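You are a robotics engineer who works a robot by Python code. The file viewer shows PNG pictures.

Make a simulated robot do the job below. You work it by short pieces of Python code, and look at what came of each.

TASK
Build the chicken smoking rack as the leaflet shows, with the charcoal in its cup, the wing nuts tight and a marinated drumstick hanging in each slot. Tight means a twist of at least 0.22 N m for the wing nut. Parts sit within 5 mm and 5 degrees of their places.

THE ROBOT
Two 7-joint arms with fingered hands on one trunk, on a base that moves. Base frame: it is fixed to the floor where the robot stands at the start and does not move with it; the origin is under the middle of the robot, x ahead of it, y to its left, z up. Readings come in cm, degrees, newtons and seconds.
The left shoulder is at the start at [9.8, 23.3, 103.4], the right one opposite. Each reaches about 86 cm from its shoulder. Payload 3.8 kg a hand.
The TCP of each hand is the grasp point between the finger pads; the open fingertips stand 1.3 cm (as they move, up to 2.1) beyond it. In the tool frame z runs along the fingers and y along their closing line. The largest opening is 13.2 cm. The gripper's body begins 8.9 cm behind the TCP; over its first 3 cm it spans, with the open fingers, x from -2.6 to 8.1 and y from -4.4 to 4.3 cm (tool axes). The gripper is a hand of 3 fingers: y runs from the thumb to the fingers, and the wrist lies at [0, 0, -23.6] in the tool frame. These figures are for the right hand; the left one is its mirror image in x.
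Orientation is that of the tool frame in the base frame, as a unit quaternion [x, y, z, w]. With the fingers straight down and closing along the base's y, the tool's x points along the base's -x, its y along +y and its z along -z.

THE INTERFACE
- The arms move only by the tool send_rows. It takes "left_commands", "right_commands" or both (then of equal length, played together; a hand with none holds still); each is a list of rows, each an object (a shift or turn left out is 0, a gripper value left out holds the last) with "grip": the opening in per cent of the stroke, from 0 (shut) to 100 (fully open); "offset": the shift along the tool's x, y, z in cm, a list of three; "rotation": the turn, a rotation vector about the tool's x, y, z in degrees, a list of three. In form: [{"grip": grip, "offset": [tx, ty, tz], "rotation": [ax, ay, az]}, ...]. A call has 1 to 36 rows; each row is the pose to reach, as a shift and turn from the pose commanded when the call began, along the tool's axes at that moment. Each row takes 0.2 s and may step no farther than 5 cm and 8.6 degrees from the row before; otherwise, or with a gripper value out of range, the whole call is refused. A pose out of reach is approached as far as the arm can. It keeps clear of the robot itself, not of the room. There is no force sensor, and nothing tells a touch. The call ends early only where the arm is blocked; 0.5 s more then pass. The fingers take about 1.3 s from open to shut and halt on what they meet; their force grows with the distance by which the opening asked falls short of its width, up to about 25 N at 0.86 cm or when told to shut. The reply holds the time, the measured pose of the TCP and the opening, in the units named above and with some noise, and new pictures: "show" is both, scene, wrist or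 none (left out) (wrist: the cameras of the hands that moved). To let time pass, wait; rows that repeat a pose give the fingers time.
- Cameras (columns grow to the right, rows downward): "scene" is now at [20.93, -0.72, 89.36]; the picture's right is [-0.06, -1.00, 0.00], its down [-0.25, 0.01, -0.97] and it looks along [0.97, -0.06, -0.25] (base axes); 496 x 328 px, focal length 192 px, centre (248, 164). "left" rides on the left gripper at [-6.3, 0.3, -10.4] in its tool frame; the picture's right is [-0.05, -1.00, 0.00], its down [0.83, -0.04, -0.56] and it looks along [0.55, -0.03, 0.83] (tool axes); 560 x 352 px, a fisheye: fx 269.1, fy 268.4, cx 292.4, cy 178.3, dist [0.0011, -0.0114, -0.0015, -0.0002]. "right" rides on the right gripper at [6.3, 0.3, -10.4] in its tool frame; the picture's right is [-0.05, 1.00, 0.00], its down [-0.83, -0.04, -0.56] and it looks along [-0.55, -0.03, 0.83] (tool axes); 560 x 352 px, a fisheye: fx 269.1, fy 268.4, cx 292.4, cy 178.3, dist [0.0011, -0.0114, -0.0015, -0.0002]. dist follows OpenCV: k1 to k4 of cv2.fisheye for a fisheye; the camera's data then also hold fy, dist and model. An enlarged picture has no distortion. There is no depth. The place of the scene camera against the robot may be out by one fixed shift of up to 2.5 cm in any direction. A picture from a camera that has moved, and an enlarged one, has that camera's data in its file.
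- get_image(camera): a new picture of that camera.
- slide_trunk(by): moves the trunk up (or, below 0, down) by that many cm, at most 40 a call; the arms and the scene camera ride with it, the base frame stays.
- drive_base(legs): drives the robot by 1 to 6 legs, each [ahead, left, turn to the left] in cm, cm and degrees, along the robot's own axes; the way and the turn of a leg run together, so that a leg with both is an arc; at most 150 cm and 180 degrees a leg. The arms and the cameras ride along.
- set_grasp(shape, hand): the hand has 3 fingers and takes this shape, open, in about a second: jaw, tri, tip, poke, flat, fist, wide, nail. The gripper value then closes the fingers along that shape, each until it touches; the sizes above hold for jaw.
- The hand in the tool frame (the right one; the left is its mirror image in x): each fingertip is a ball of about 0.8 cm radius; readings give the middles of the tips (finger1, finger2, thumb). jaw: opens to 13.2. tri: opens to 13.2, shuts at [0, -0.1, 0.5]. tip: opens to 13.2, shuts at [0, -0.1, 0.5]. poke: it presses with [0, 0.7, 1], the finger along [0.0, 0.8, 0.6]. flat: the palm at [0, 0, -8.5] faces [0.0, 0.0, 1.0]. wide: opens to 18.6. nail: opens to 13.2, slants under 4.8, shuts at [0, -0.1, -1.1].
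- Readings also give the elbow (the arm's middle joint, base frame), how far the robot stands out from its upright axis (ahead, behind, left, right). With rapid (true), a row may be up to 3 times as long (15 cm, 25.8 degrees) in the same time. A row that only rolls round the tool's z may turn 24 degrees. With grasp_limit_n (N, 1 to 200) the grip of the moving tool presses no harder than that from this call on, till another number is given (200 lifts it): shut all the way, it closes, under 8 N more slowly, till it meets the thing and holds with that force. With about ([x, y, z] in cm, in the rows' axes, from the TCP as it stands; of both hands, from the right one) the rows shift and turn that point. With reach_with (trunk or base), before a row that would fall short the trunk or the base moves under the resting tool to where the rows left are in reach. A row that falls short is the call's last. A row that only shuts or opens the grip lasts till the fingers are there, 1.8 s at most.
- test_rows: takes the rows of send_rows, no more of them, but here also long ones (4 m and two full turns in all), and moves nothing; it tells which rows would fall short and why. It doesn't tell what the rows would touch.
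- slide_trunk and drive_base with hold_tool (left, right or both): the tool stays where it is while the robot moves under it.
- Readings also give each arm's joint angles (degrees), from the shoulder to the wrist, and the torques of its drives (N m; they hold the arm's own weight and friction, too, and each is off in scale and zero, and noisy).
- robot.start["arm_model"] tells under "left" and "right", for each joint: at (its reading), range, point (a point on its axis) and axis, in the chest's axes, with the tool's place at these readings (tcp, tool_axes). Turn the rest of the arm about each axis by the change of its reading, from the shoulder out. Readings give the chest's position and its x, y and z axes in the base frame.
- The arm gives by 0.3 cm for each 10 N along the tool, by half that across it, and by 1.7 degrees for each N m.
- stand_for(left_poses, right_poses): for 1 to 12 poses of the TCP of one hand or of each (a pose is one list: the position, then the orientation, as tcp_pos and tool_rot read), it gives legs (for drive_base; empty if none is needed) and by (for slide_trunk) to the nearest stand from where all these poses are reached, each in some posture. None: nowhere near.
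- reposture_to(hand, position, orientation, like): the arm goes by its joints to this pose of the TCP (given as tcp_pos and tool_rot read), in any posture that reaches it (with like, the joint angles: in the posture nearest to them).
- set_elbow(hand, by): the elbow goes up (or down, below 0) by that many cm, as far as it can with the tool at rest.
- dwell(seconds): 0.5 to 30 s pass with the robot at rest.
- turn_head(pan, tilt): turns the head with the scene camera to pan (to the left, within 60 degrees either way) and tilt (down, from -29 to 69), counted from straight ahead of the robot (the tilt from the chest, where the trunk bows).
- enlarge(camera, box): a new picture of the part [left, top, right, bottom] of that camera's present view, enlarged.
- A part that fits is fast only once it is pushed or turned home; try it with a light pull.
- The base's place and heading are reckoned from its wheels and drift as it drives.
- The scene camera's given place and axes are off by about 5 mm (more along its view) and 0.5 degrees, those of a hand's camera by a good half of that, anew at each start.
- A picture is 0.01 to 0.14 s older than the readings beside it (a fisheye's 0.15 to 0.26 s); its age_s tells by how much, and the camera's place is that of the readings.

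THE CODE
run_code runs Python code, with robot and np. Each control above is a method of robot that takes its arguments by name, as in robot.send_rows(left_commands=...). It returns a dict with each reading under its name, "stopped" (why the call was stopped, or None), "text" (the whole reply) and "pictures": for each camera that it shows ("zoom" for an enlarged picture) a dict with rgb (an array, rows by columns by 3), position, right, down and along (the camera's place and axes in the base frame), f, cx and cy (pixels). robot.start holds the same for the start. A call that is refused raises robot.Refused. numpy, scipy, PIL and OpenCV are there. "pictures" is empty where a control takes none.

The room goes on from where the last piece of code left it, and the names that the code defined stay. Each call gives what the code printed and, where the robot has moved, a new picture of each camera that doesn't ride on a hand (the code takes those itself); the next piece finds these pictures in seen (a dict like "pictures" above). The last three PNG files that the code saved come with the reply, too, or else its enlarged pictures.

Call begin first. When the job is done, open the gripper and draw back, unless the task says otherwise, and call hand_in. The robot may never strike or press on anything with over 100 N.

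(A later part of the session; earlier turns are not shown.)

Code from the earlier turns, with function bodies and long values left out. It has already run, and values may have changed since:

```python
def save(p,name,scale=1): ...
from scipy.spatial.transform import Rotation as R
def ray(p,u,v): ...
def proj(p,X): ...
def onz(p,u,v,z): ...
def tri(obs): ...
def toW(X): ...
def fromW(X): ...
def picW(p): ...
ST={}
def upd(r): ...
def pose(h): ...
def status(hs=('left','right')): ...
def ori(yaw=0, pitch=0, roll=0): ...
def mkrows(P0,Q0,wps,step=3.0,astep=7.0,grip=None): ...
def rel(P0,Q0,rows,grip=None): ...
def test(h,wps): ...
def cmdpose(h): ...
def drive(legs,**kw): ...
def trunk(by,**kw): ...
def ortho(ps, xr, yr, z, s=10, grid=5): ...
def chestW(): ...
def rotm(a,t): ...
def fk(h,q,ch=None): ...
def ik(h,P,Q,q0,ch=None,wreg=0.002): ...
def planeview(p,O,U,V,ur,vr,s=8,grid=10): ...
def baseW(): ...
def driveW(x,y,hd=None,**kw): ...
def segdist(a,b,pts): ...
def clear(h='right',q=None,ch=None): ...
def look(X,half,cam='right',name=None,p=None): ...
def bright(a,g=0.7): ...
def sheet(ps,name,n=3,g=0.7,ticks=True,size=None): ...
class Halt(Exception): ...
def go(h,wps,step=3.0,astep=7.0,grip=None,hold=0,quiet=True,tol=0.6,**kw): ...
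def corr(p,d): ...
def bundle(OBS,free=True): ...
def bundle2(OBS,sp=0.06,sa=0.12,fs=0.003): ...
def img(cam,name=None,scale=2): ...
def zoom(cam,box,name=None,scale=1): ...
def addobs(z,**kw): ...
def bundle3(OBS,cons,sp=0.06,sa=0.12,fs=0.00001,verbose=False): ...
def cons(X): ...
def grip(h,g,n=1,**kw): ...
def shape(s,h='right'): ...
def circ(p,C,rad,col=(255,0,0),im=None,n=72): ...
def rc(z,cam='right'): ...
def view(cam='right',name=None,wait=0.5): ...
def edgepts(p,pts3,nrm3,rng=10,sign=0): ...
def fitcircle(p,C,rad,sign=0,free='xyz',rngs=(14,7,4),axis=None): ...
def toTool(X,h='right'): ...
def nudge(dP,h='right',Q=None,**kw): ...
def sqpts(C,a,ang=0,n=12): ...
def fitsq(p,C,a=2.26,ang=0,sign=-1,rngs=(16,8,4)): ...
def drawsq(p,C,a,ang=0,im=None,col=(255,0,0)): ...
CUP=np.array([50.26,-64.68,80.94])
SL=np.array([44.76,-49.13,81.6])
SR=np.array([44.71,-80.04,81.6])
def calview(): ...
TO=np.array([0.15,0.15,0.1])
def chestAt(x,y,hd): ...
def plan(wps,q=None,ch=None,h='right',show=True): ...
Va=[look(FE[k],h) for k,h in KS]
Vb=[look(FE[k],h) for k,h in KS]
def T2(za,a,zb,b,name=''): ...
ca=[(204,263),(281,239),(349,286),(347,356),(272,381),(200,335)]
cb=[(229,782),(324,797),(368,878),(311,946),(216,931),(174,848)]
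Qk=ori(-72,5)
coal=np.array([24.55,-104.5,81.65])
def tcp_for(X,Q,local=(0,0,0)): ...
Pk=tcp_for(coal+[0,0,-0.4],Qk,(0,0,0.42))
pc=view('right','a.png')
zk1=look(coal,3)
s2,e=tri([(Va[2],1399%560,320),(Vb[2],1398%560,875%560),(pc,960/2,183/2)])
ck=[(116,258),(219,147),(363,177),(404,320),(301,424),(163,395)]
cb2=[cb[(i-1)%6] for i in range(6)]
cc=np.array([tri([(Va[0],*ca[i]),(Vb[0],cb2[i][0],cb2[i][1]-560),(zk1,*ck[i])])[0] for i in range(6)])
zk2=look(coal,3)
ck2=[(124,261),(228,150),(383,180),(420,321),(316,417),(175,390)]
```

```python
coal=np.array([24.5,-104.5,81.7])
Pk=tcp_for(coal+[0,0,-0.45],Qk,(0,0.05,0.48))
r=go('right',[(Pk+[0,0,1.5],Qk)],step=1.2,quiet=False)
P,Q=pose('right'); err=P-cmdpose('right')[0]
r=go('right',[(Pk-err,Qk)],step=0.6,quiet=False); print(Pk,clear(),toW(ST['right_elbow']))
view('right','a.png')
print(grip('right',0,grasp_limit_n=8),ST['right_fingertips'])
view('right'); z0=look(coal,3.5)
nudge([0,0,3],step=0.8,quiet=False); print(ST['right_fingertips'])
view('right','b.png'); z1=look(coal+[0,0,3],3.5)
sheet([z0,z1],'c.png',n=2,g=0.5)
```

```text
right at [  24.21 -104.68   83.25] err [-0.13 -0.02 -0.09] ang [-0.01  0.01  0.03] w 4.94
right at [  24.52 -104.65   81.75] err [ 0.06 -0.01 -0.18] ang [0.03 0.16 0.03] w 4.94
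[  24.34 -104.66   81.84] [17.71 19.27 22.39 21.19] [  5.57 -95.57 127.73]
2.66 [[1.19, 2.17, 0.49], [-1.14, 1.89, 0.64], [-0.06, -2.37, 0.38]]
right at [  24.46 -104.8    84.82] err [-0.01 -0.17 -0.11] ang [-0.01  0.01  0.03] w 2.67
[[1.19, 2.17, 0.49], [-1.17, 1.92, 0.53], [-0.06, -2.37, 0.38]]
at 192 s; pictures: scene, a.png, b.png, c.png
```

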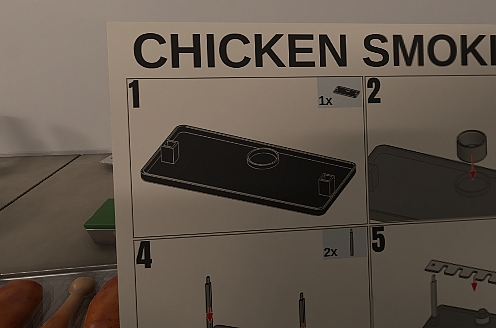

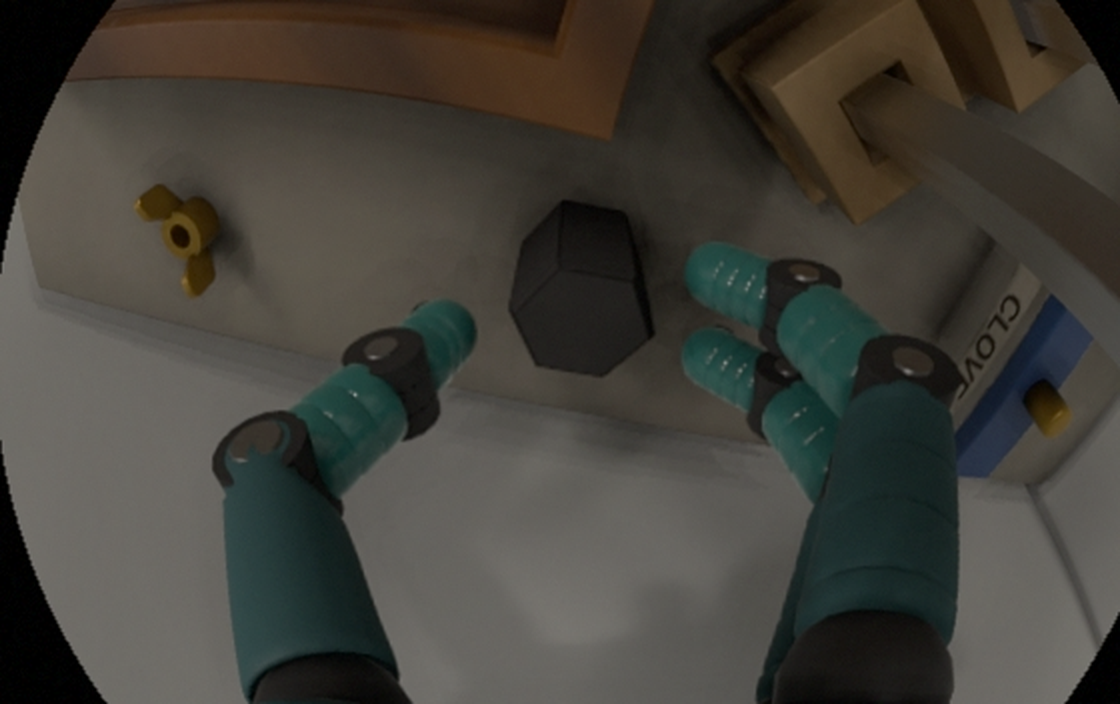

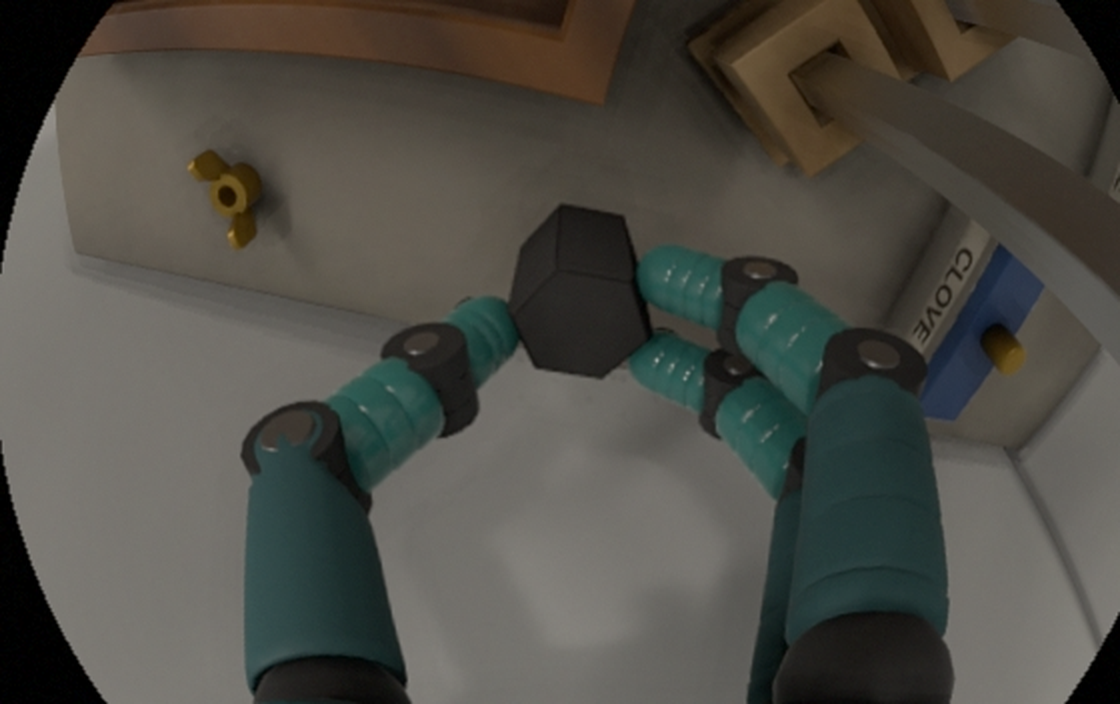

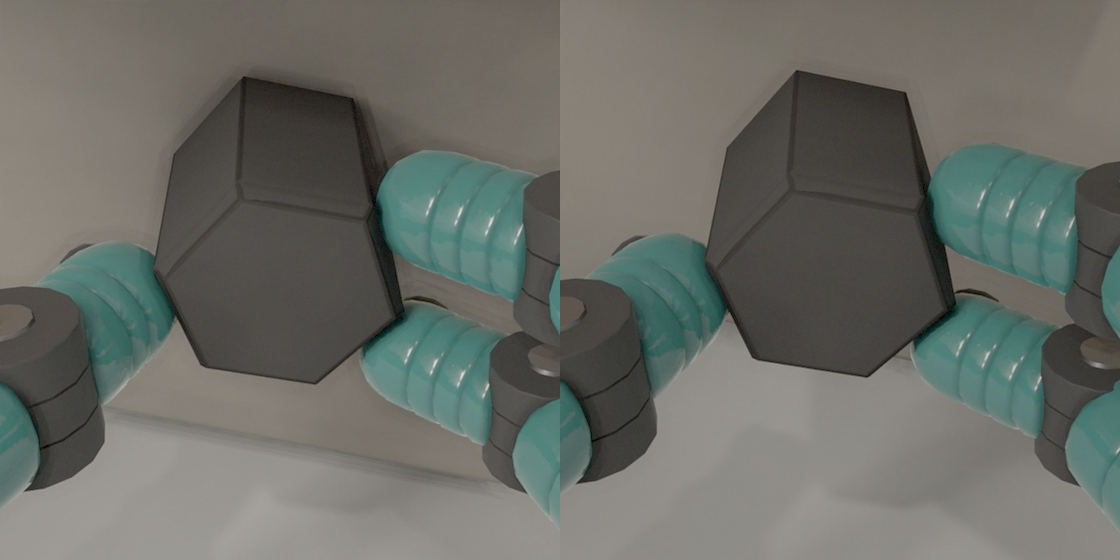

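```python
P,Q=pose('right')
A=np.array([onz(z1,u-560,v,81.6+P[2]-81.75) for u,v in [(706,263),(790,174),(926,197),(955,309),(868,377),(753,359)]])
coal_t=toTool(A.mean(0)); print(coal_t,np.linalg.norm(A-A.mean(0),axis=1))
r=go('right',[(Pk+[-0.5,0.3,12],Qk),(Pk+[-0.5,1,22.5],Qk)],step=2,quiet=False)
r=go('right',[([34,-88,105],ori(-40,5)),([44,-70,103],ori(0,5)),([47,-65,95],ori(0,5))],step=2.5,quiet=False); status(['right']); print(clear(),ST['right_fingertips'])
view('right','a.png'); z=look(CUP,3.6); save(circ(z,CUP,2.41),'b.png')
```

```text
[0.3  0.04 0.12] [1.71 1.75 1.77 1.72 1.72 1.73]
right at [  23.86 -103.57  104.14] err [ 0.02  0.09 -0.2 ] ang [-0.01  0.01  0.03] w 2.67
right at [ 47.12 -65.06  94.84] err [ 0.12 -0.06 -0.16] ang [-0.11  0.23 -0.13] w 2.58
t 199.4 base [-18.04 -45.88] 25.2 chest [-19.37 -46.47 118.3 ] trunk [-48.0, 0.1]
right [ 47.12 -65.06  94.84] x [-1.    0.   -0.08] y [ 0.  1. -0.] z [ 0.08 -0.   -1.  ] w 2.58 jaw
   q [80.6, 80.6, -78.5, 82.6, 95.7, -76.5, -45.3] elbow [ 21.9  -83.42 123.  ] tq [13.66, 5.82, 5.96, -1.55, -0.18, 0.08, -0.02]
[10.21 14.05 26.27 21.84] [[1.19, 2.12, 0.47], [-1.17, 1.92, 0.53], [-0.03, -2.24, 0.4]]
at 200 s; pictures: scene, a.png, b.png
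```

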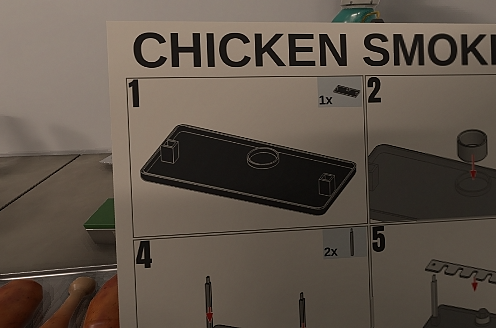

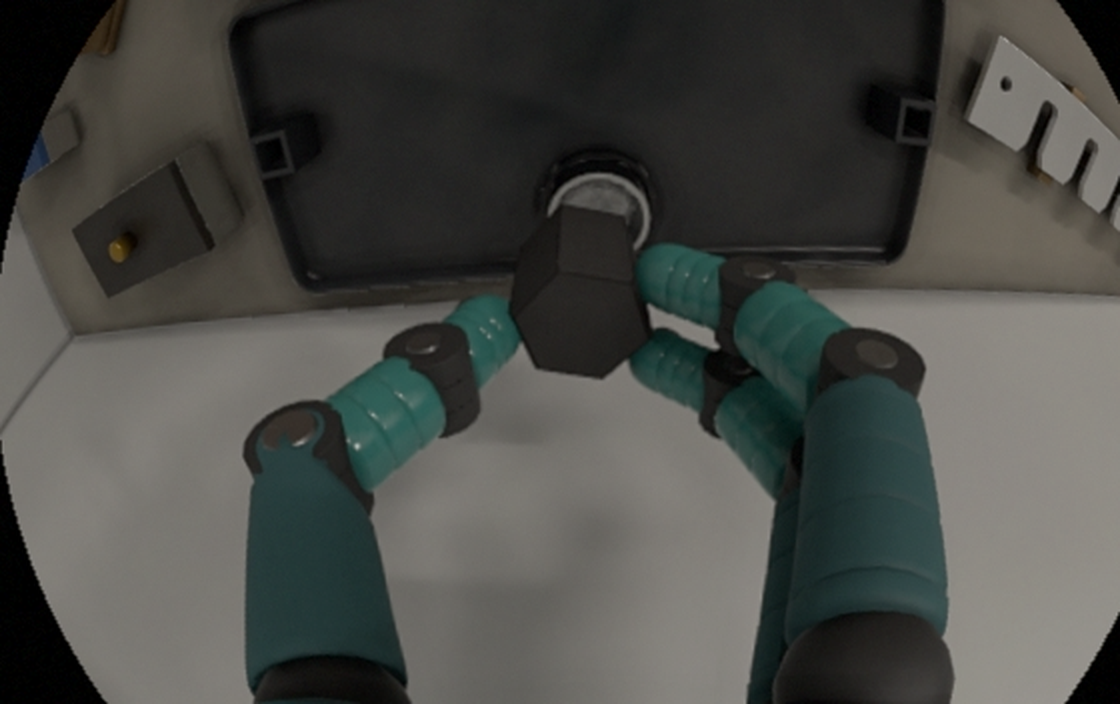

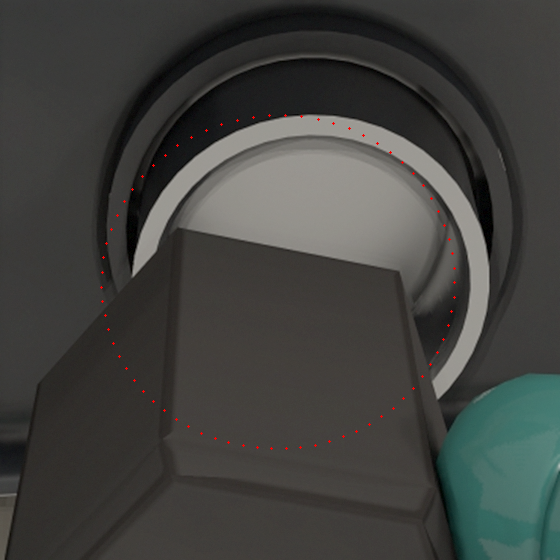

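```python
CUP=np.array([50.26,-64.22,81.1])
c=fitcircle(z,CUP,2.41,sign=-1,free='xyr',rngs=(10,6,4)); print(c); CUP=c[0]
Qk=ori(0,5)
def place(X,Q,loc): return np.asarray(X,float)-Q.apply(loc)
Pp=place([CUP[0],CUP[1],85.3],Qk,coal_t)
r=go('right',[(Pp+[-0.5,0,3],Qk),(Pp,Qk)],step=1.5,quiet=False); print(clear())
view('right','a.png'); z=look(CUP+[0,0,1.5],4)
P,Q=pose('right'); Ct=P+Q.apply(coal_t); print(Ct)
c=fitcircle(z,CUP,2.41,sign=-1,free='xyr',rngs=(10,6,4)); print(c)
im=circ(z,c[0],2.41); im=circ(z,Ct,1.73,im=im,col=(0,255,0)); im=circ(z,Ct-[0,0,3.4],1.73,im=im,col=(0,255,255)); save(im,'b.png',1.4)
```

```text
(array([ 50.24, -64.24,  81.1 ]), np.float64(2.4234780439835517), 0.2324925643388217)
right at [ 50.45 -64.28  85.23] err [-0.07 -0.   -0.22] ang [-0.22  0.02  0.02] w 2.58
[ 6.14  9.6  28.96 27.57]
[ 50.17 -64.21  85.08]
(array([ 50.36, -64.24,  81.1 ]), np.float64(2.408006275340165), 0.3348629679328319)
at 202 s; pictures: scene, a.png, b.png
```

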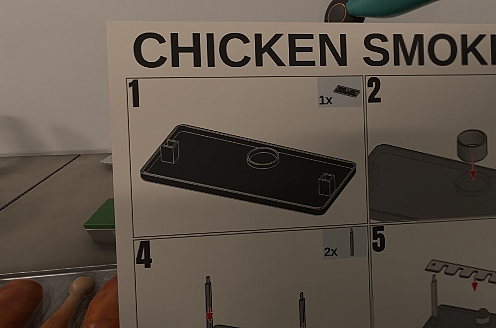

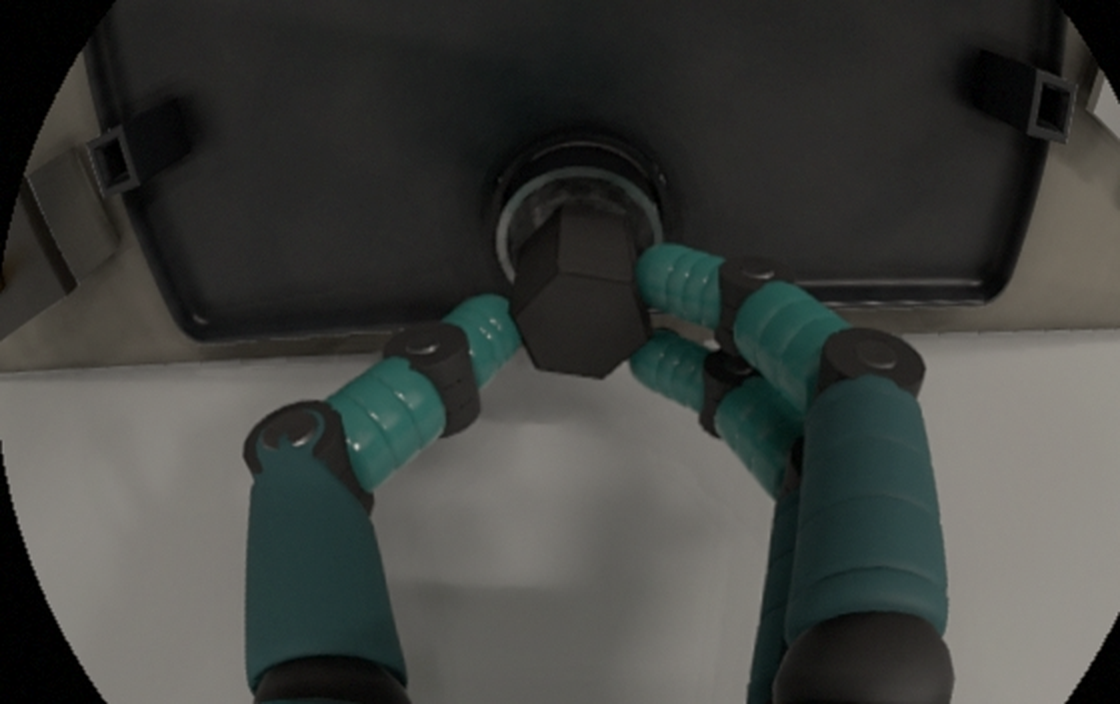

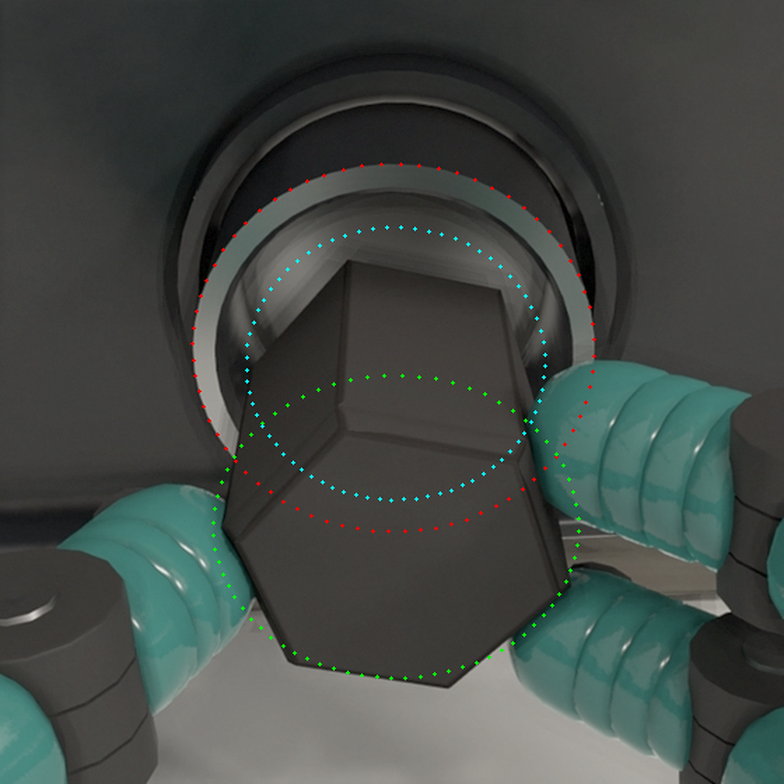

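```python
nudge([0,0,-2.0],step=0.6,quiet=False); print(ST['right_joint torques'])
nudge([0,0,-0.6],step=0.2,quiet=False); print(ST['right_joint torques'],ST['right_fingertips'])
view(); za=look(CUP+[0,0,0.7],4)
print(grip('right',34))
view(); zb=look(CUP+[0,0,0.7],4)
nudge([-0.5,0,4],step=1.2)
r=go('right',[([46,-64.3,92],ori(0,0))],quiet=False)
view('right'); zc=look(CUP+[0,0,0.7],4)
sheet([za,zb,zc],'a.png',g=0.55)
```

```text
right at [ 50.43 -64.26  83.27] err [-0.09  0.02 -0.18] ang [-0.02  0.18  0.03] w 2.58
[15.93, 8.7, 4.95, -0.72, -0.19, 0.07, -0.02]
right at [ 50.5  -64.23  82.93] err [-0.02  0.05  0.08] ang [0.03 0.03 0.13] w 2.58
[13.54, 7.56, 4.03, -1.04, -0.11, 0.15, -0.02] [[1.19, 2.12, 0.47], [-1.17, 1.92, 0.53], [-0.02, -2.27, 0.46]]
4.46
right at [ 46.02 -64.28  91.73] err [ 0.02  0.02 -0.27] ang [-0.31 -0.11 -0.02] w 4.43
at 209 s; pictures: scene, a.png
```

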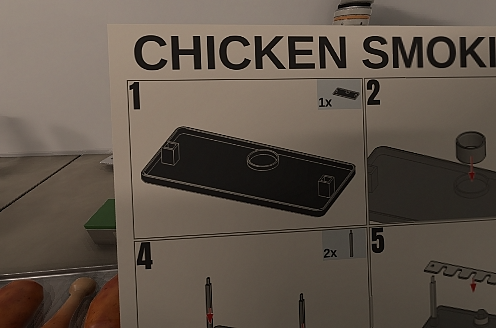

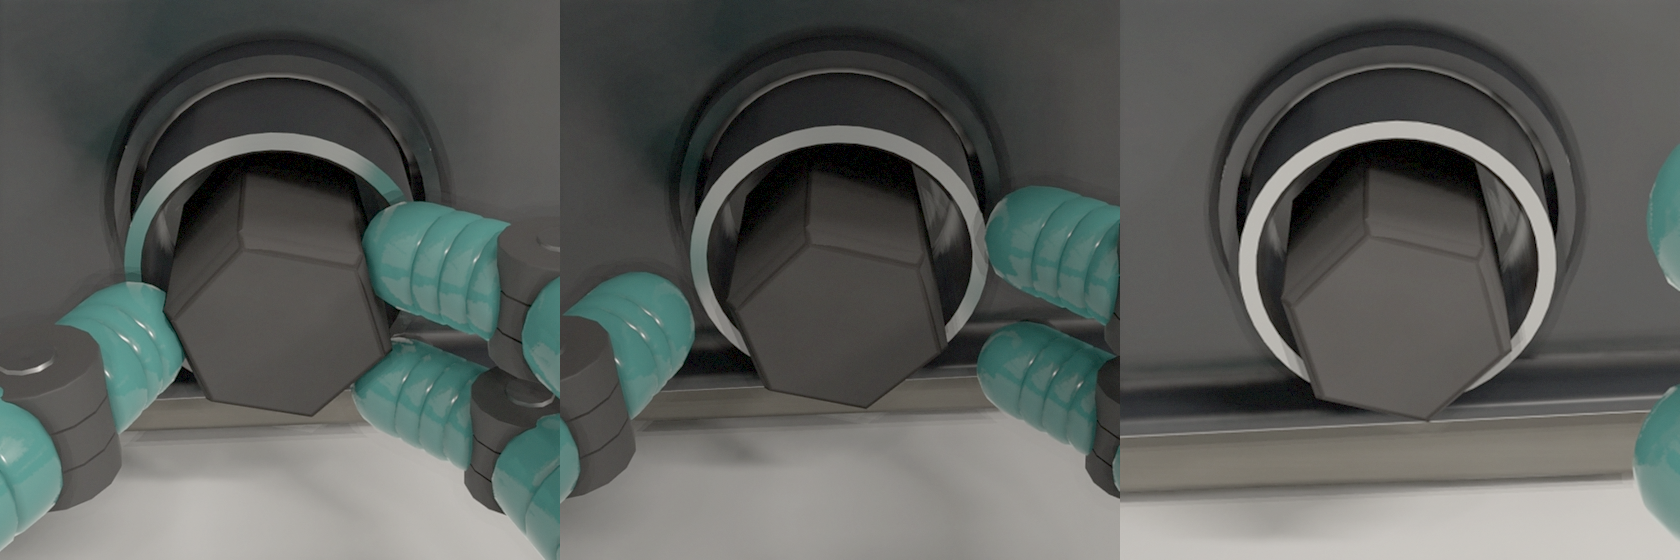

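```python
hx=[(1281,299),(1364,225),(1479,240),(1511,349),(1428,421),(1315,399)]
for zz in (82.2,82.5):
    A=np.array([onz(zc,u-1120,v,zz) for u,v in hx]); C=A.mean(0); D=A-C
    print(C,np.linalg.norm(D,axis=1),np.degrees(np.arctan2(D[:,1],D[:,0]))%60)
print(fitcircle(zc,CUP,2.41,sign=-1,free='xyr',rngs=(10,6,4)))
zl=look(SL+[0,0.4,0],2.4); zr=look(SR+[0,0.4,0],2.4); sheet([zl,zr],'a.png',n=2,g=0.5)
```

```text
[ 50.63 -64.29  82.2 ] [1.73 1.66 1.8  1.75 1.75 1.78] [12.85 13.06 16.36 13.25 13.25 13.31]
[ 50.47 -64.28  82.5 ] [1.7  1.64 1.77 1.73 1.73 1.75] [12.85 13.06 16.36 13.25 13.25 13.31]
(array([ 50.33, -64.25,  81.1 ]), np.float64(2.402109893143212), 0.22991932766986276)
at 209 s; pictures: a.png
```

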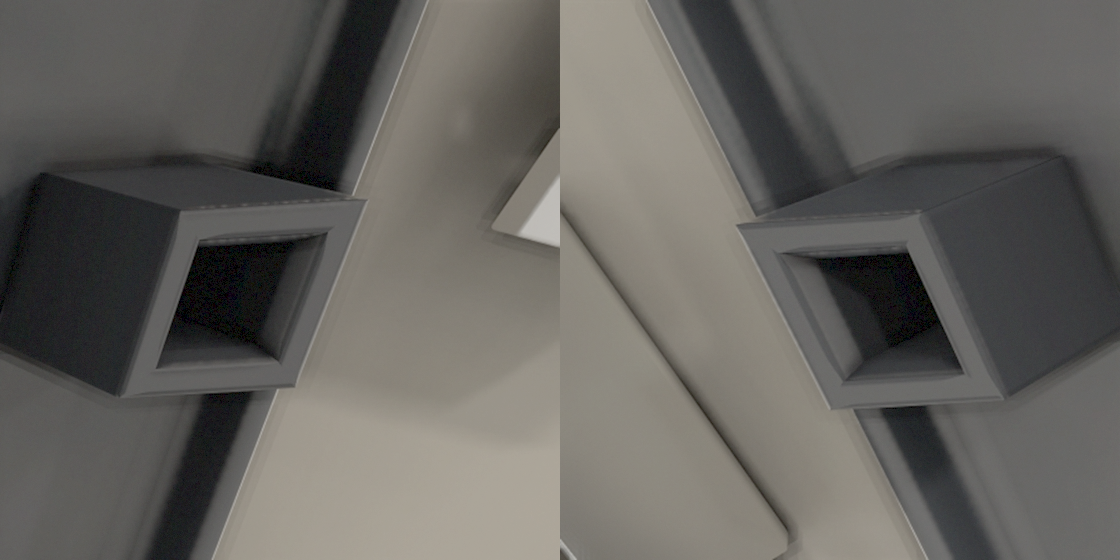

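```python
SL=np.mean([onz(zl,u,v,81.73) for u,v in [(180,210),(366,199),(296,386),(121,397)]],0); SR=np.mean([onz(zr,u-560,v,81.73) for u,v in [(737,226),(920,212),(1005,399),(832,409)]],0); print(SL,SR,np.linalg.norm(SL-SR))
Pg=np.array([50.52,-64.28,82.95])
r=go('right',[(Pg+[-0.5,0,4],ori(0,5)),(Pg+[0,0,1.2],ori(0,5))],step=1.5)
r=go('right',[(Pg+[0,0,0.08],ori(0,5))],step=0.4,quiet=False)
view()
print(grip('right',0,grasp_limit_n=8),ST['right_fingertips'])
nudge([0,0,0.45],step=0.3)
P0,Q0=cmdpose('right'); Cc=P0+Q0.apply(coal_t); Rz=R.from_euler('z',-13.2,degrees=True)
r=go('right',[(Cc+Rz.apply(P0-Cc)+[-0.1,0,0],Rz*Q0)],astep=4,quiet=False)
nudge([0,0,-0.5],step=0.2,quiet=False)
view(); za=look(CUP+[0,0,0.7],4)
print(grip('right',34))
nudge([-0.5,0,4],step=1.2)
r=go('right',[([46,-64.3,92],ori(0,0))],quiet=False)
view('right'); zc=look(CUP+[0,0,0.7],4)
sheet([za,zc],'a.png',n=2,g=0.55)
```

```text
[ 44.66 -48.95  81.73] [ 44.81 -79.6   81.73] 30.64922857071182
right at [ 50.6  -64.32  83.82] err [ 0.08 -0.04 -0.33] ang [0.13 0.49 0.03] w 4.43
right at [ 50.58 -64.4   82.8 ] err [ 0.06 -0.12 -0.23] ang [ 0.09  0.39 -0.12] w 4.43
2.64 [[1.24, 2.31, 0.42], [-1.19, 2.22, 0.52], [0.01, -2.03, 0.41]]
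right at [ 50.51 -64.3   83.33] err [ 0.11  0.04 -0.15] ang [0.16 0.07 0.06] w 2.64
right at [ 50.47 -64.32  82.85] err [ 0.07  0.03 -0.13] ang [0.25 0.01 0.07] w 2.64
4.58
right at [ 46.02 -64.38  91.76] err [ 0.02 -0.08 -0.24] ang [-0.    0.26 -0.02] w 4.53
at 221 s; pictures: scene, a.png
```

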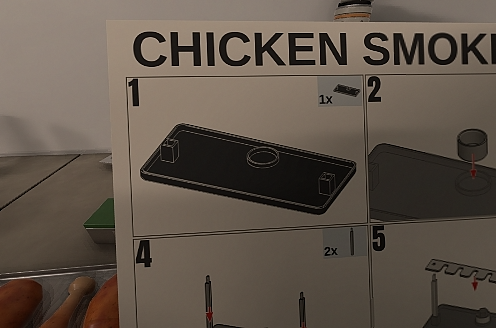

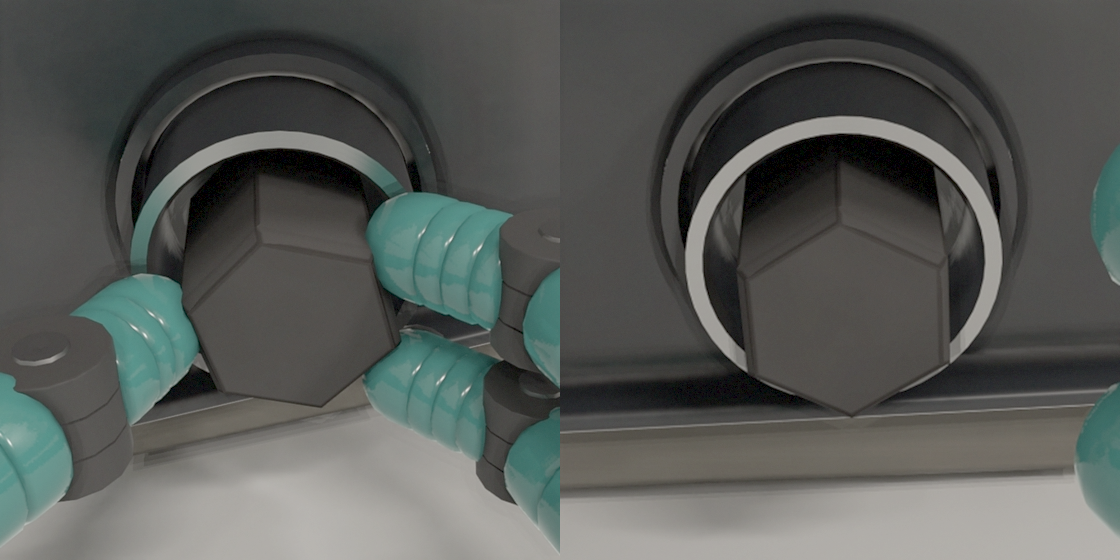

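```python
Qp=ori(-124.2,0)
print(grip('right',28),ST['right_fingertips'])
r=go('right',[([42,-72,105],ori(-30,0)),([35,-88,105],ori(-90,0)),([32.3,-93.2,103],Qp)],quiet=False); status(['right'])
pe=view('right','a.png'); ze1=look([32.25,-93.25,96],2); ze2=look([29.3,-97.7,96],2); zeh=look([31,-95,81],5)
r=go('right',[([32.3,-93.2,103],ori(-170,0))],quiet=False); status(['right'])
pf=view('right'); zf1=look([32.25,-93.25,96],2); zf2=look([29.3,-97.7,96],2); zfh=look([31,-95,81],5)
sheet([ze1,ze2,zeh,zf1,zf2,zfh],'b.png')
```

```text
3.75 [[1.19, 2.5, 0.52], [-1.19, 2.6, 0.48], [-0.03, -2.78, 0.43]]
right at [ 32.27 -93.12 102.85] err [-0.03  0.08 -0.15] ang [ 0.11  0.12 -0.32] w 3.75
t 226.9 base [-18.04 -45.88] 25.2 chest [-19.22 -46.4  118.25] trunk [-48.0, 0.1]
right [ 32.27 -93.12 102.85] x [0.57 0.82 0.  ] y [ 0.82 -0.57 -0.  ] z [-0.  0. -1.] w 3.75 jaw
   q [76.0, 124.1, -84.1, 93.2, 112.5, -79.3, 43.9] elbow [  2.93 -95.32 131.02] tq [3.08, 6.28, 5.32, -2.19, -0.05, -0.04, 0.07]
right at [ 32.41 -93.05 102.84] err [ 0.11  0.15 -0.16] ang [ 0.08  0.21 -0.27] w 3.75
t 229.1 base [-18.04 -45.88] 25.2 chest [-19.41 -46.5  118.28] trunk [-48.0, 0.1]
right [ 32.41 -93.05 102.84] x [ 0.99  0.17 -0.  ] y [ 0.17 -0.99 -0.  ] z [-0.  0. -1.] w 3.75 jaw
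   q [74.2, 123.5, -83.3, 92.6, 112.9, -78.9, 89.3] elbow [  2.83 -95.05 131.44] tq [3.31, 6.28, 5.2, -2.1, -0.07, -0.13, 0.04]
at 230 s; pictures: scene, a.png, b.png
```

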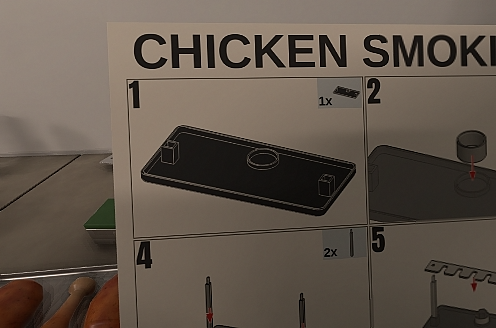

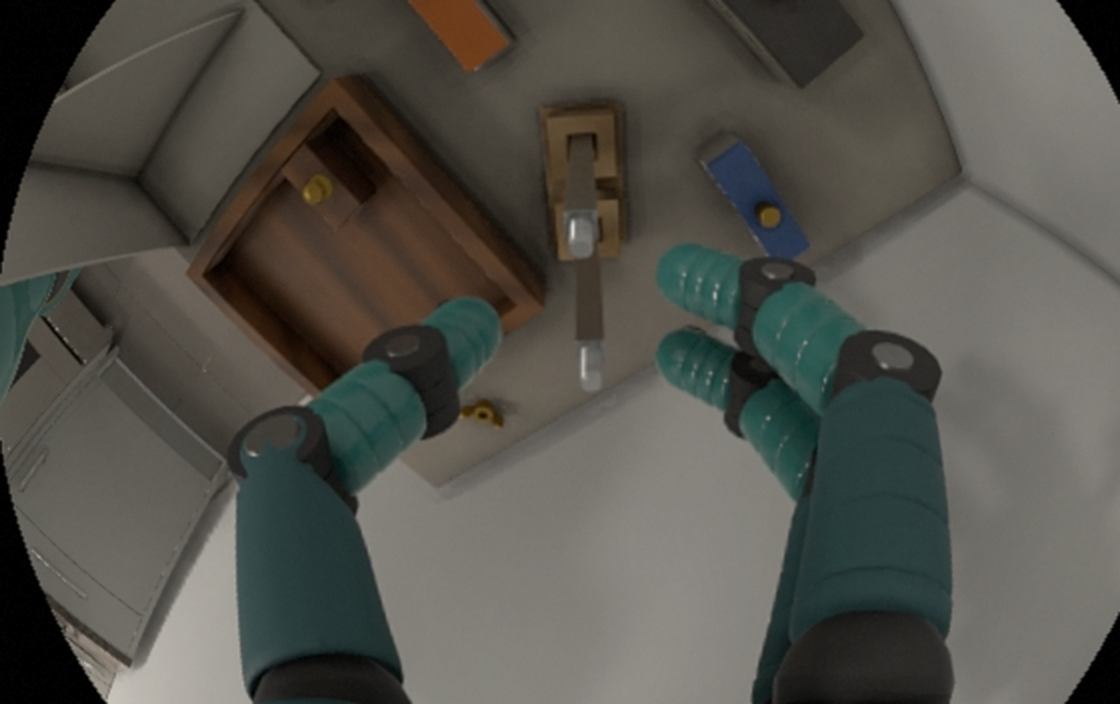

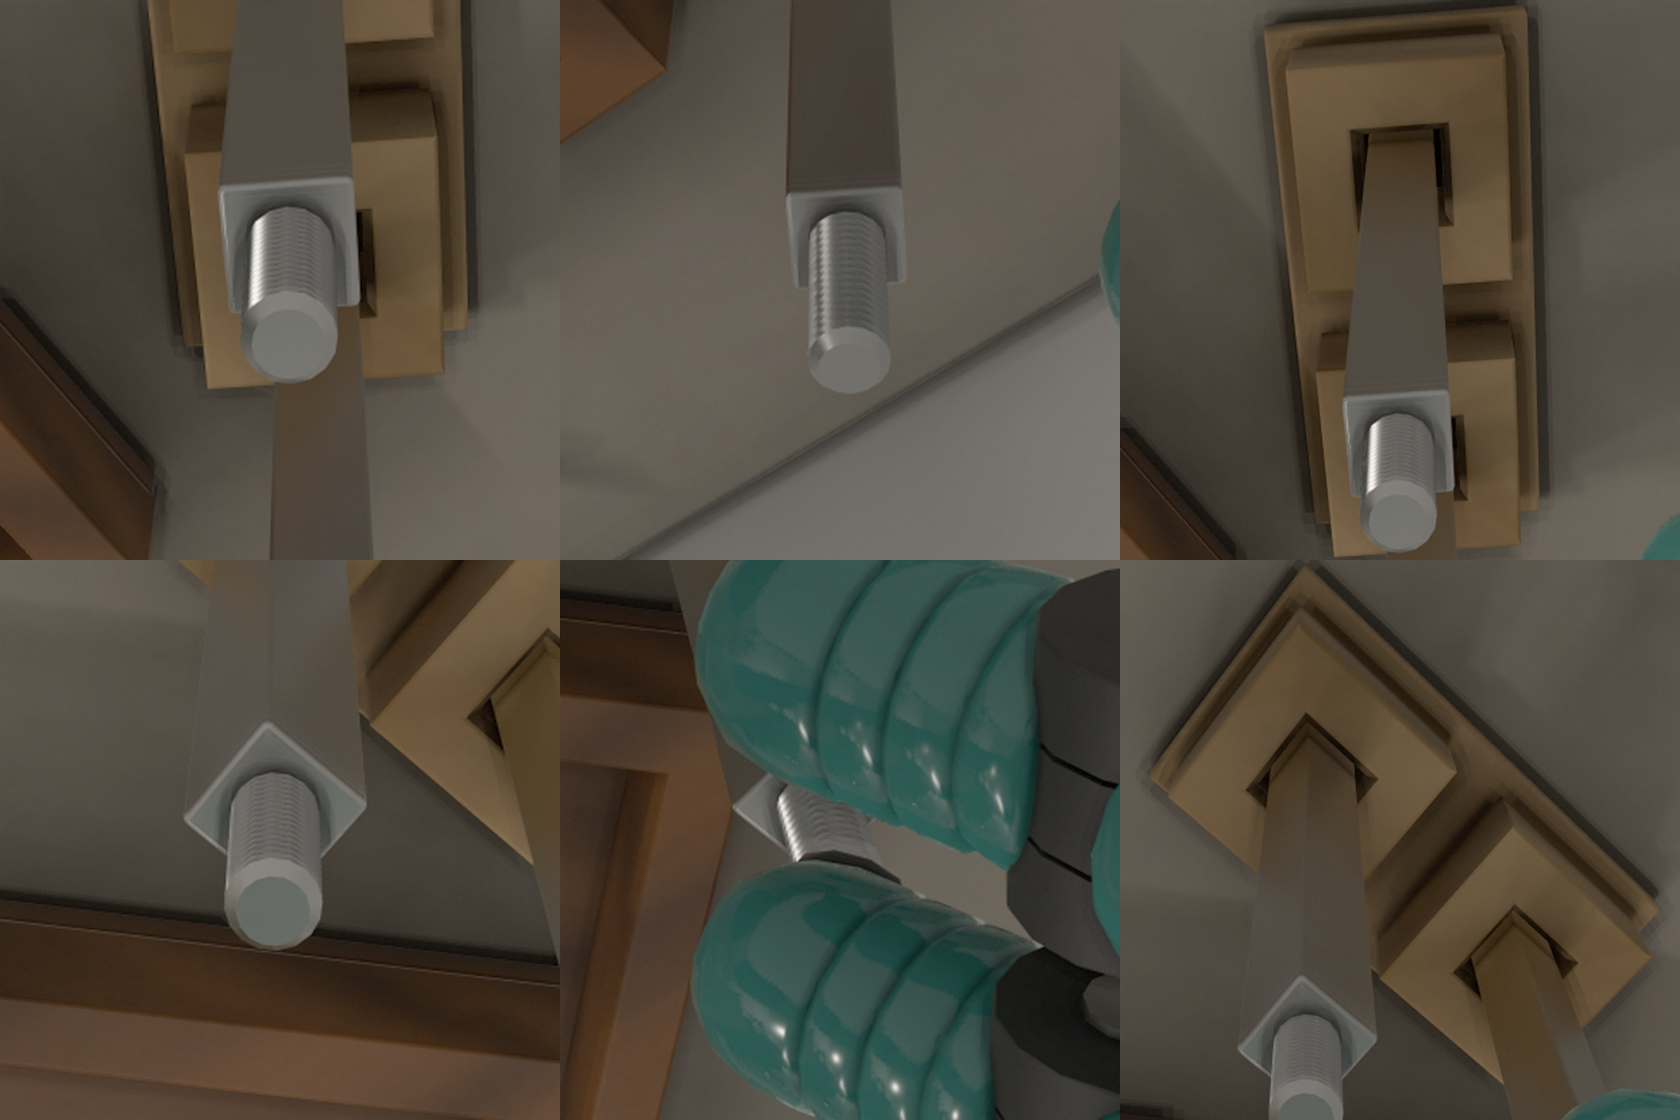

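```python
st1,e=tri([(ze1,290,345),(zf1,273,911-560),(Vb[1],837-560,858-560),(Va[1],849-560,311)]); print(st1,e)
print(tri([(ze1,290,345),(zf1,273,911-560)]))
print(tri([(ze1,219,182),(zf1,268,721-560),(Vb[1],808-560,709-560)]),tri([(ze1,352,177),(zf1,367,804-560),(Vb[1],879-560,795-560)]))
for zz in (94.8,95.0,95.2):
    A=np.array([onz(ze1,u,v,zz) for u,v in [(219,182),(352,177),(360,304),(229,310)]]); print(zz,A.mean(0),np.linalg.norm(A[0]-A[1]),np.linalg.norm(A[1]-A[2]),np.degrees(np.arctan2(*(A[1]-A[0])[1::-1])))
    A=np.array([onz(zf1,u,v-560,zz) for u,v in [(184,819),(268,721),(367,804)]]); print(zz,(A[0]+A[2])/2,np.linalg.norm(A[0]-A[1]),np.linalg.norm(A[1]-A[2]),np.degrees(np.arctan2(*(A[2]-A[1])[1::-1])))
    A=np.array([onz(ze2,u-560,v,zz) for u,v in [(786,192),(901,186),(907,281),(794,286)]]); print('  p2',zz,A.mean(0),np.linalg.norm(A[0]-A[1]),np.linalg.norm(A[1]-A[2]),np.degrees(np.arctan2(*(A[1]-A[0])[1::-1])))
print(tri([(zeh,1350-1120,130),(zfh,1308-1120,712-560),(Vb[3],381,731-560)]))
```

```text
[ 32.32 -93.23  97.51] [0.05, 0.05, 0.03, 0.06]
(array([ 32.43, -93.17,  97.77]), [0.01, 0.01])
(array([ 32.37, -92.81,  93.93]), [0.45, 0.4, 0.21]) (array([ 32.97, -93.32,  95.56]), [0.42, 0.73, 0.33])
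94.8 [ 32.28 -93.35  94.8 ] 1.2031024289739498 1.2066822818988199 -35.28826578340547
94.8 [ 32.14 -93.2   94.8 ] 1.1889850264573776 1.1760559923176344 -123.5409518078152
  p2 94.8 [ 29.2  -97.97  94.8 ] 1.211163898866034 1.2156181686748349 -33.95524440298947
95.0 [ 32.32 -93.29  95.  ] 1.1901834545532761 1.1937248668373095 -35.28826578340543
95.0 [ 32.21 -93.2   95.  ] 1.1760718838204158 1.1632832673127655 -123.54095180781526
  p2 95.0 [ 29.28 -97.86  95.  ] 1.1981583599760297 1.2025647996114799 -33.95524440299012
95.2 [ 32.37 -93.23  95.2 ] 1.1772644801326024 1.1807674517757911 -35.28826578340538
95.2 [ 32.28 -93.19  95.2 ] 1.1631587411834503 1.1505105423078812 -123.54095180781542
  p2 95.2 [ 29.36 -97.76  95.2 ] 1.1851528210860038 1.1895114305481347 -33.95524440298984
(array([ 32.4 , -92.58,  77.82]), [0.77, 0.7, 0.32])
at 230 s; pictures: none, as the robot has not moved
```

```python
def settle(P,Q,h='right',tol=0.06,n=3,step=1.0):
    # move to P, then take out the remaining pose error by offsetting the command
    P=np.asarray(P,float); go(h,[(P,Q)],step=step,hold=1)
    for i in range(n):
        Pm,Qm=pose(h); e=P-Pm
        if np.abs(e).max()<tol: break
        Pc,Qc=cmdpose(h); new=Pc+0.8*e
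        if np.linalg.norm(new-P)>0.5: break
        go(h,[(new,Qc)],hold=1)
    Pm,Qm=pose(h); print('settled',Pm,'err',Pm-P,'ang',np.degrees((Qm*Q.inv()).as_rotvec()))
Qp=ori(-124.4,0)
Pp=tcp_for([32.3,-93.25,93.6],Qp,(0,0,0.45))
r=go('right',[([Pp[0],Pp[1],102],Qp)]); r=go('right',[(Pp+[0,0,1.5],Qp)],step=1.5)
settle(Pp,Qp)
view('right','a.png'); zg=look([32.3,-93.25,94.6],3.6,name='b.png')
```

```text
right at [ 32.27 -93.13 101.75] err [ 0.18  0.16 -0.25] ang [-0.12  0.22 -0.19] w 3.75
right at [ 32.06 -93.35  94.03] err [ 0.08 -0.01 -0.32] ang [-0.12  0.22 -0.19] w 3.75
right at [ 32.18 -93.3   94.18] err [ 0.17 -0.01 -0.27] ang [-0.12  0.22 -0.19] w 3.75
settled [ 32.03 -93.26  94.27] err [-0.07  0.03  0.12] ang [-0.12  0.22 -0.19]
at 236 s; pictures: scene, a.png, b.png
```

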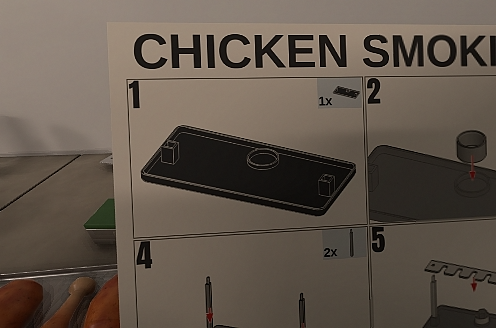

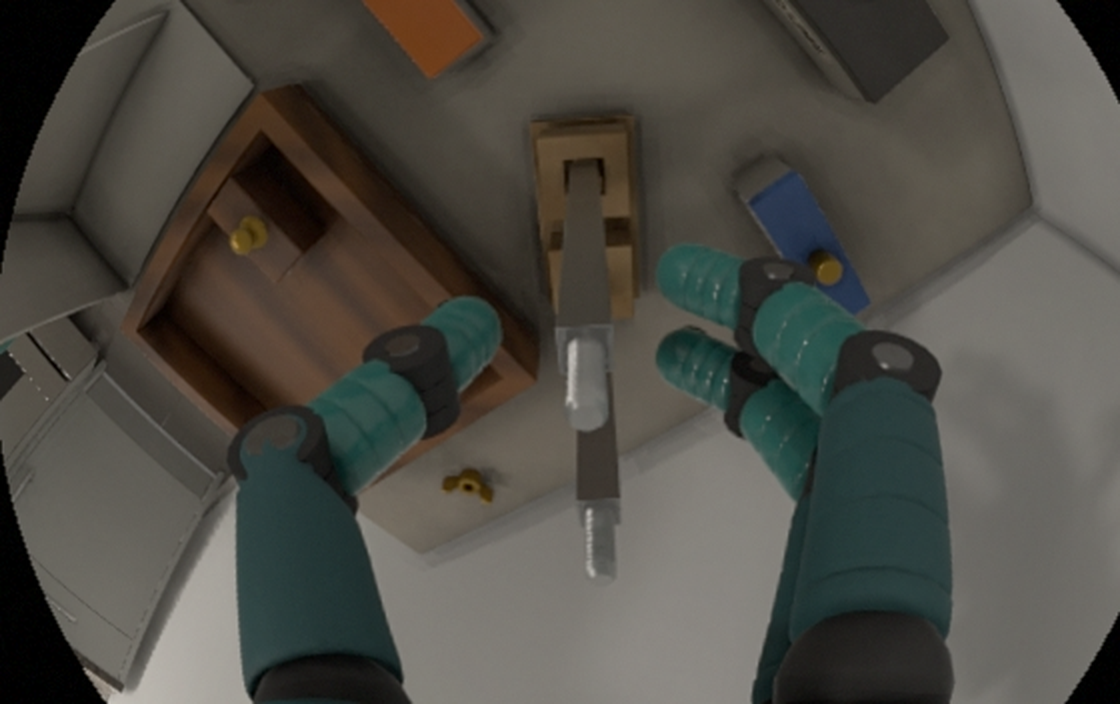

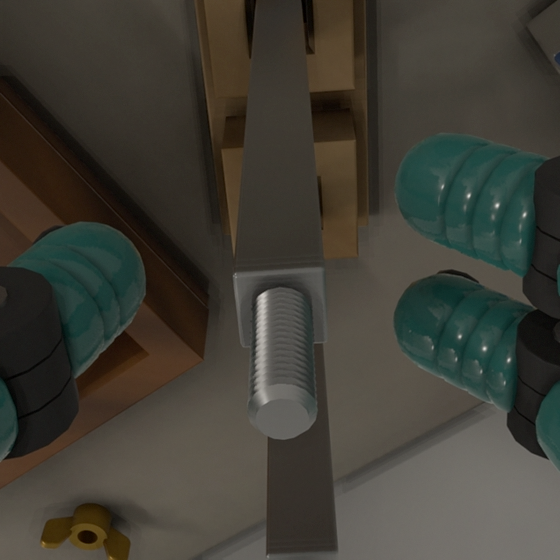

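```python
z=look([32.3,-93.25,95.6],1.6,name='b.png')
for zz in (94.9,95.1,95.3):
    A=np.array([onz(zg,u,v,zz) for u,v in [(233,273),(324,268),(328,340),(240,345)]]); print(zz,A.mean(0),toTool(A.mean(0)),np.linalg.norm(A[0]-A[1]),np.linalg.norm(A[1]-A[2]))
print(tri([(ze1,290,345),(zg,283,418)]))
```

```text
94.9 [ 32.21 -93.41  94.9 ] [-0.    0.25 -0.64] 1.2103586297475157 1.1738338655771872
95.1 [ 32.29 -93.31  95.1 ] [ 0.13  0.25 -0.84] 1.185669389420089 1.1498896678002364
95.3 [ 32.37 -93.21  95.3 ] [ 0.26  0.26 -1.04] 1.1609801490926484 1.1259454700232778
(array([ 32.35, -93.26,  97.44]), [0.0, 0.0])
at 236 s; pictures: b.png
```

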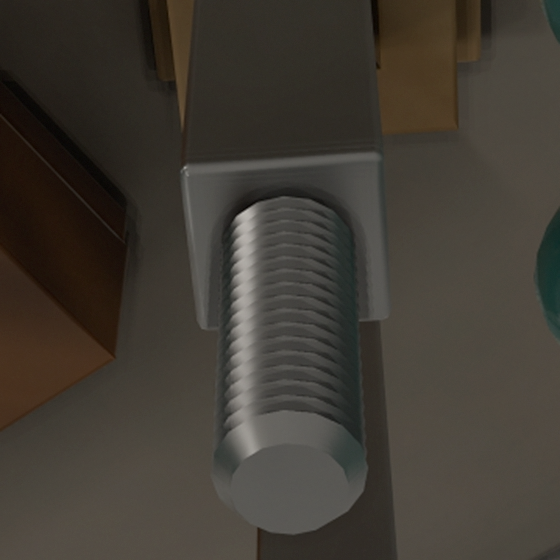

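```python
print(grip('right',0,grasp_limit_n=15),ST['right_fingertips'])
view('right','a.png'); zg2=look([32.3,-93.25,94.6],2.6); zg3=look([32.3,-93.25,81.1],2.6); sheet([zg2,zg3],'b.png',n=2)
print(ST['right_fingertips'],pose('right')[0])
```

```text
0.42 [[1.2, 1.09, 0.52], [-1.21, 0.54, 0.53], [0.04, -1.36, 0.41]]
[[1.2, 1.09, 0.52], [-1.18, 0.06, 0.18], [0.02, -0.97, 0.26]] [ 32.03 -93.27  94.22]
at 238 s; pictures: scene, a.png, b.png
```

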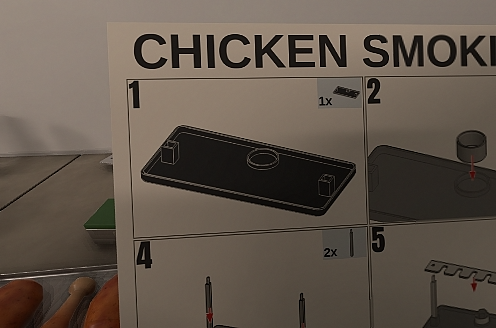

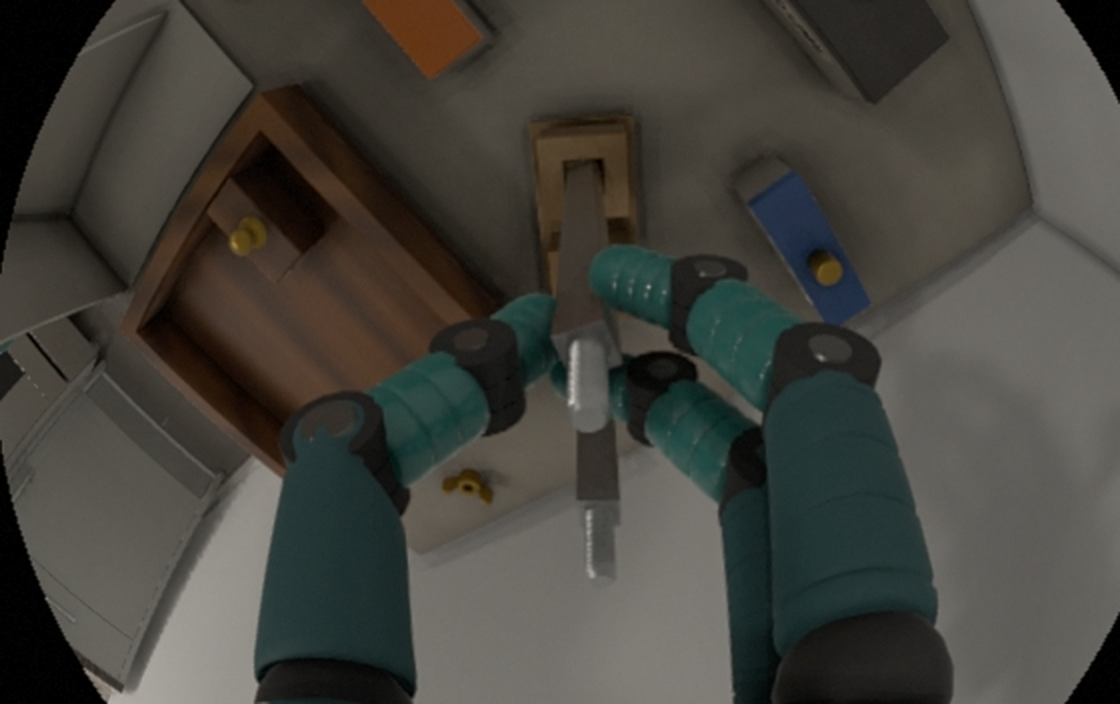

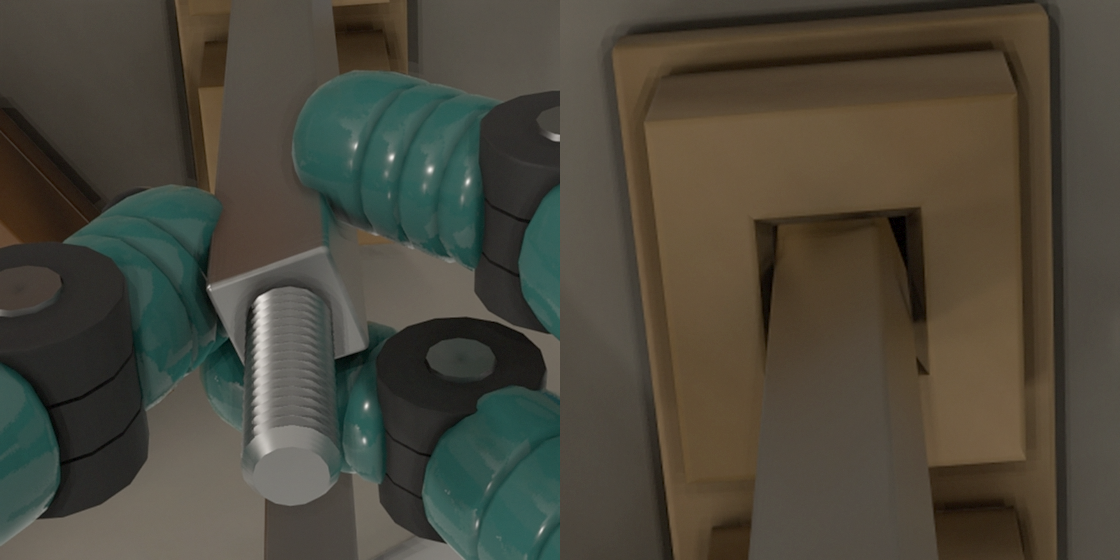

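```python
nudge([0,0,1.5],step=0.5,quiet=False); upd(robot.dwell(seconds=1.5)); print(ST['right_fingertips'],ST['right_grip_width'])
view('right'); zg4=look([32.3,-93.25,96.1],2.6); zg5=look([32.3,-93.25,81.1],2.6); sheet([zg4,zg5],'b.png',n=2)
```

```text
right at [ 31.92 -93.29  95.82] err [-0.02 -0.01 -0.1 ] ang [-0.12  0.11 -0.19] w 0.32
[[1.2, 1.09, 0.52], [-1.18, 0.06, 0.18], [0.02, -0.97, 0.26]] 0.3
at 241 s; pictures: scene, b.png
```

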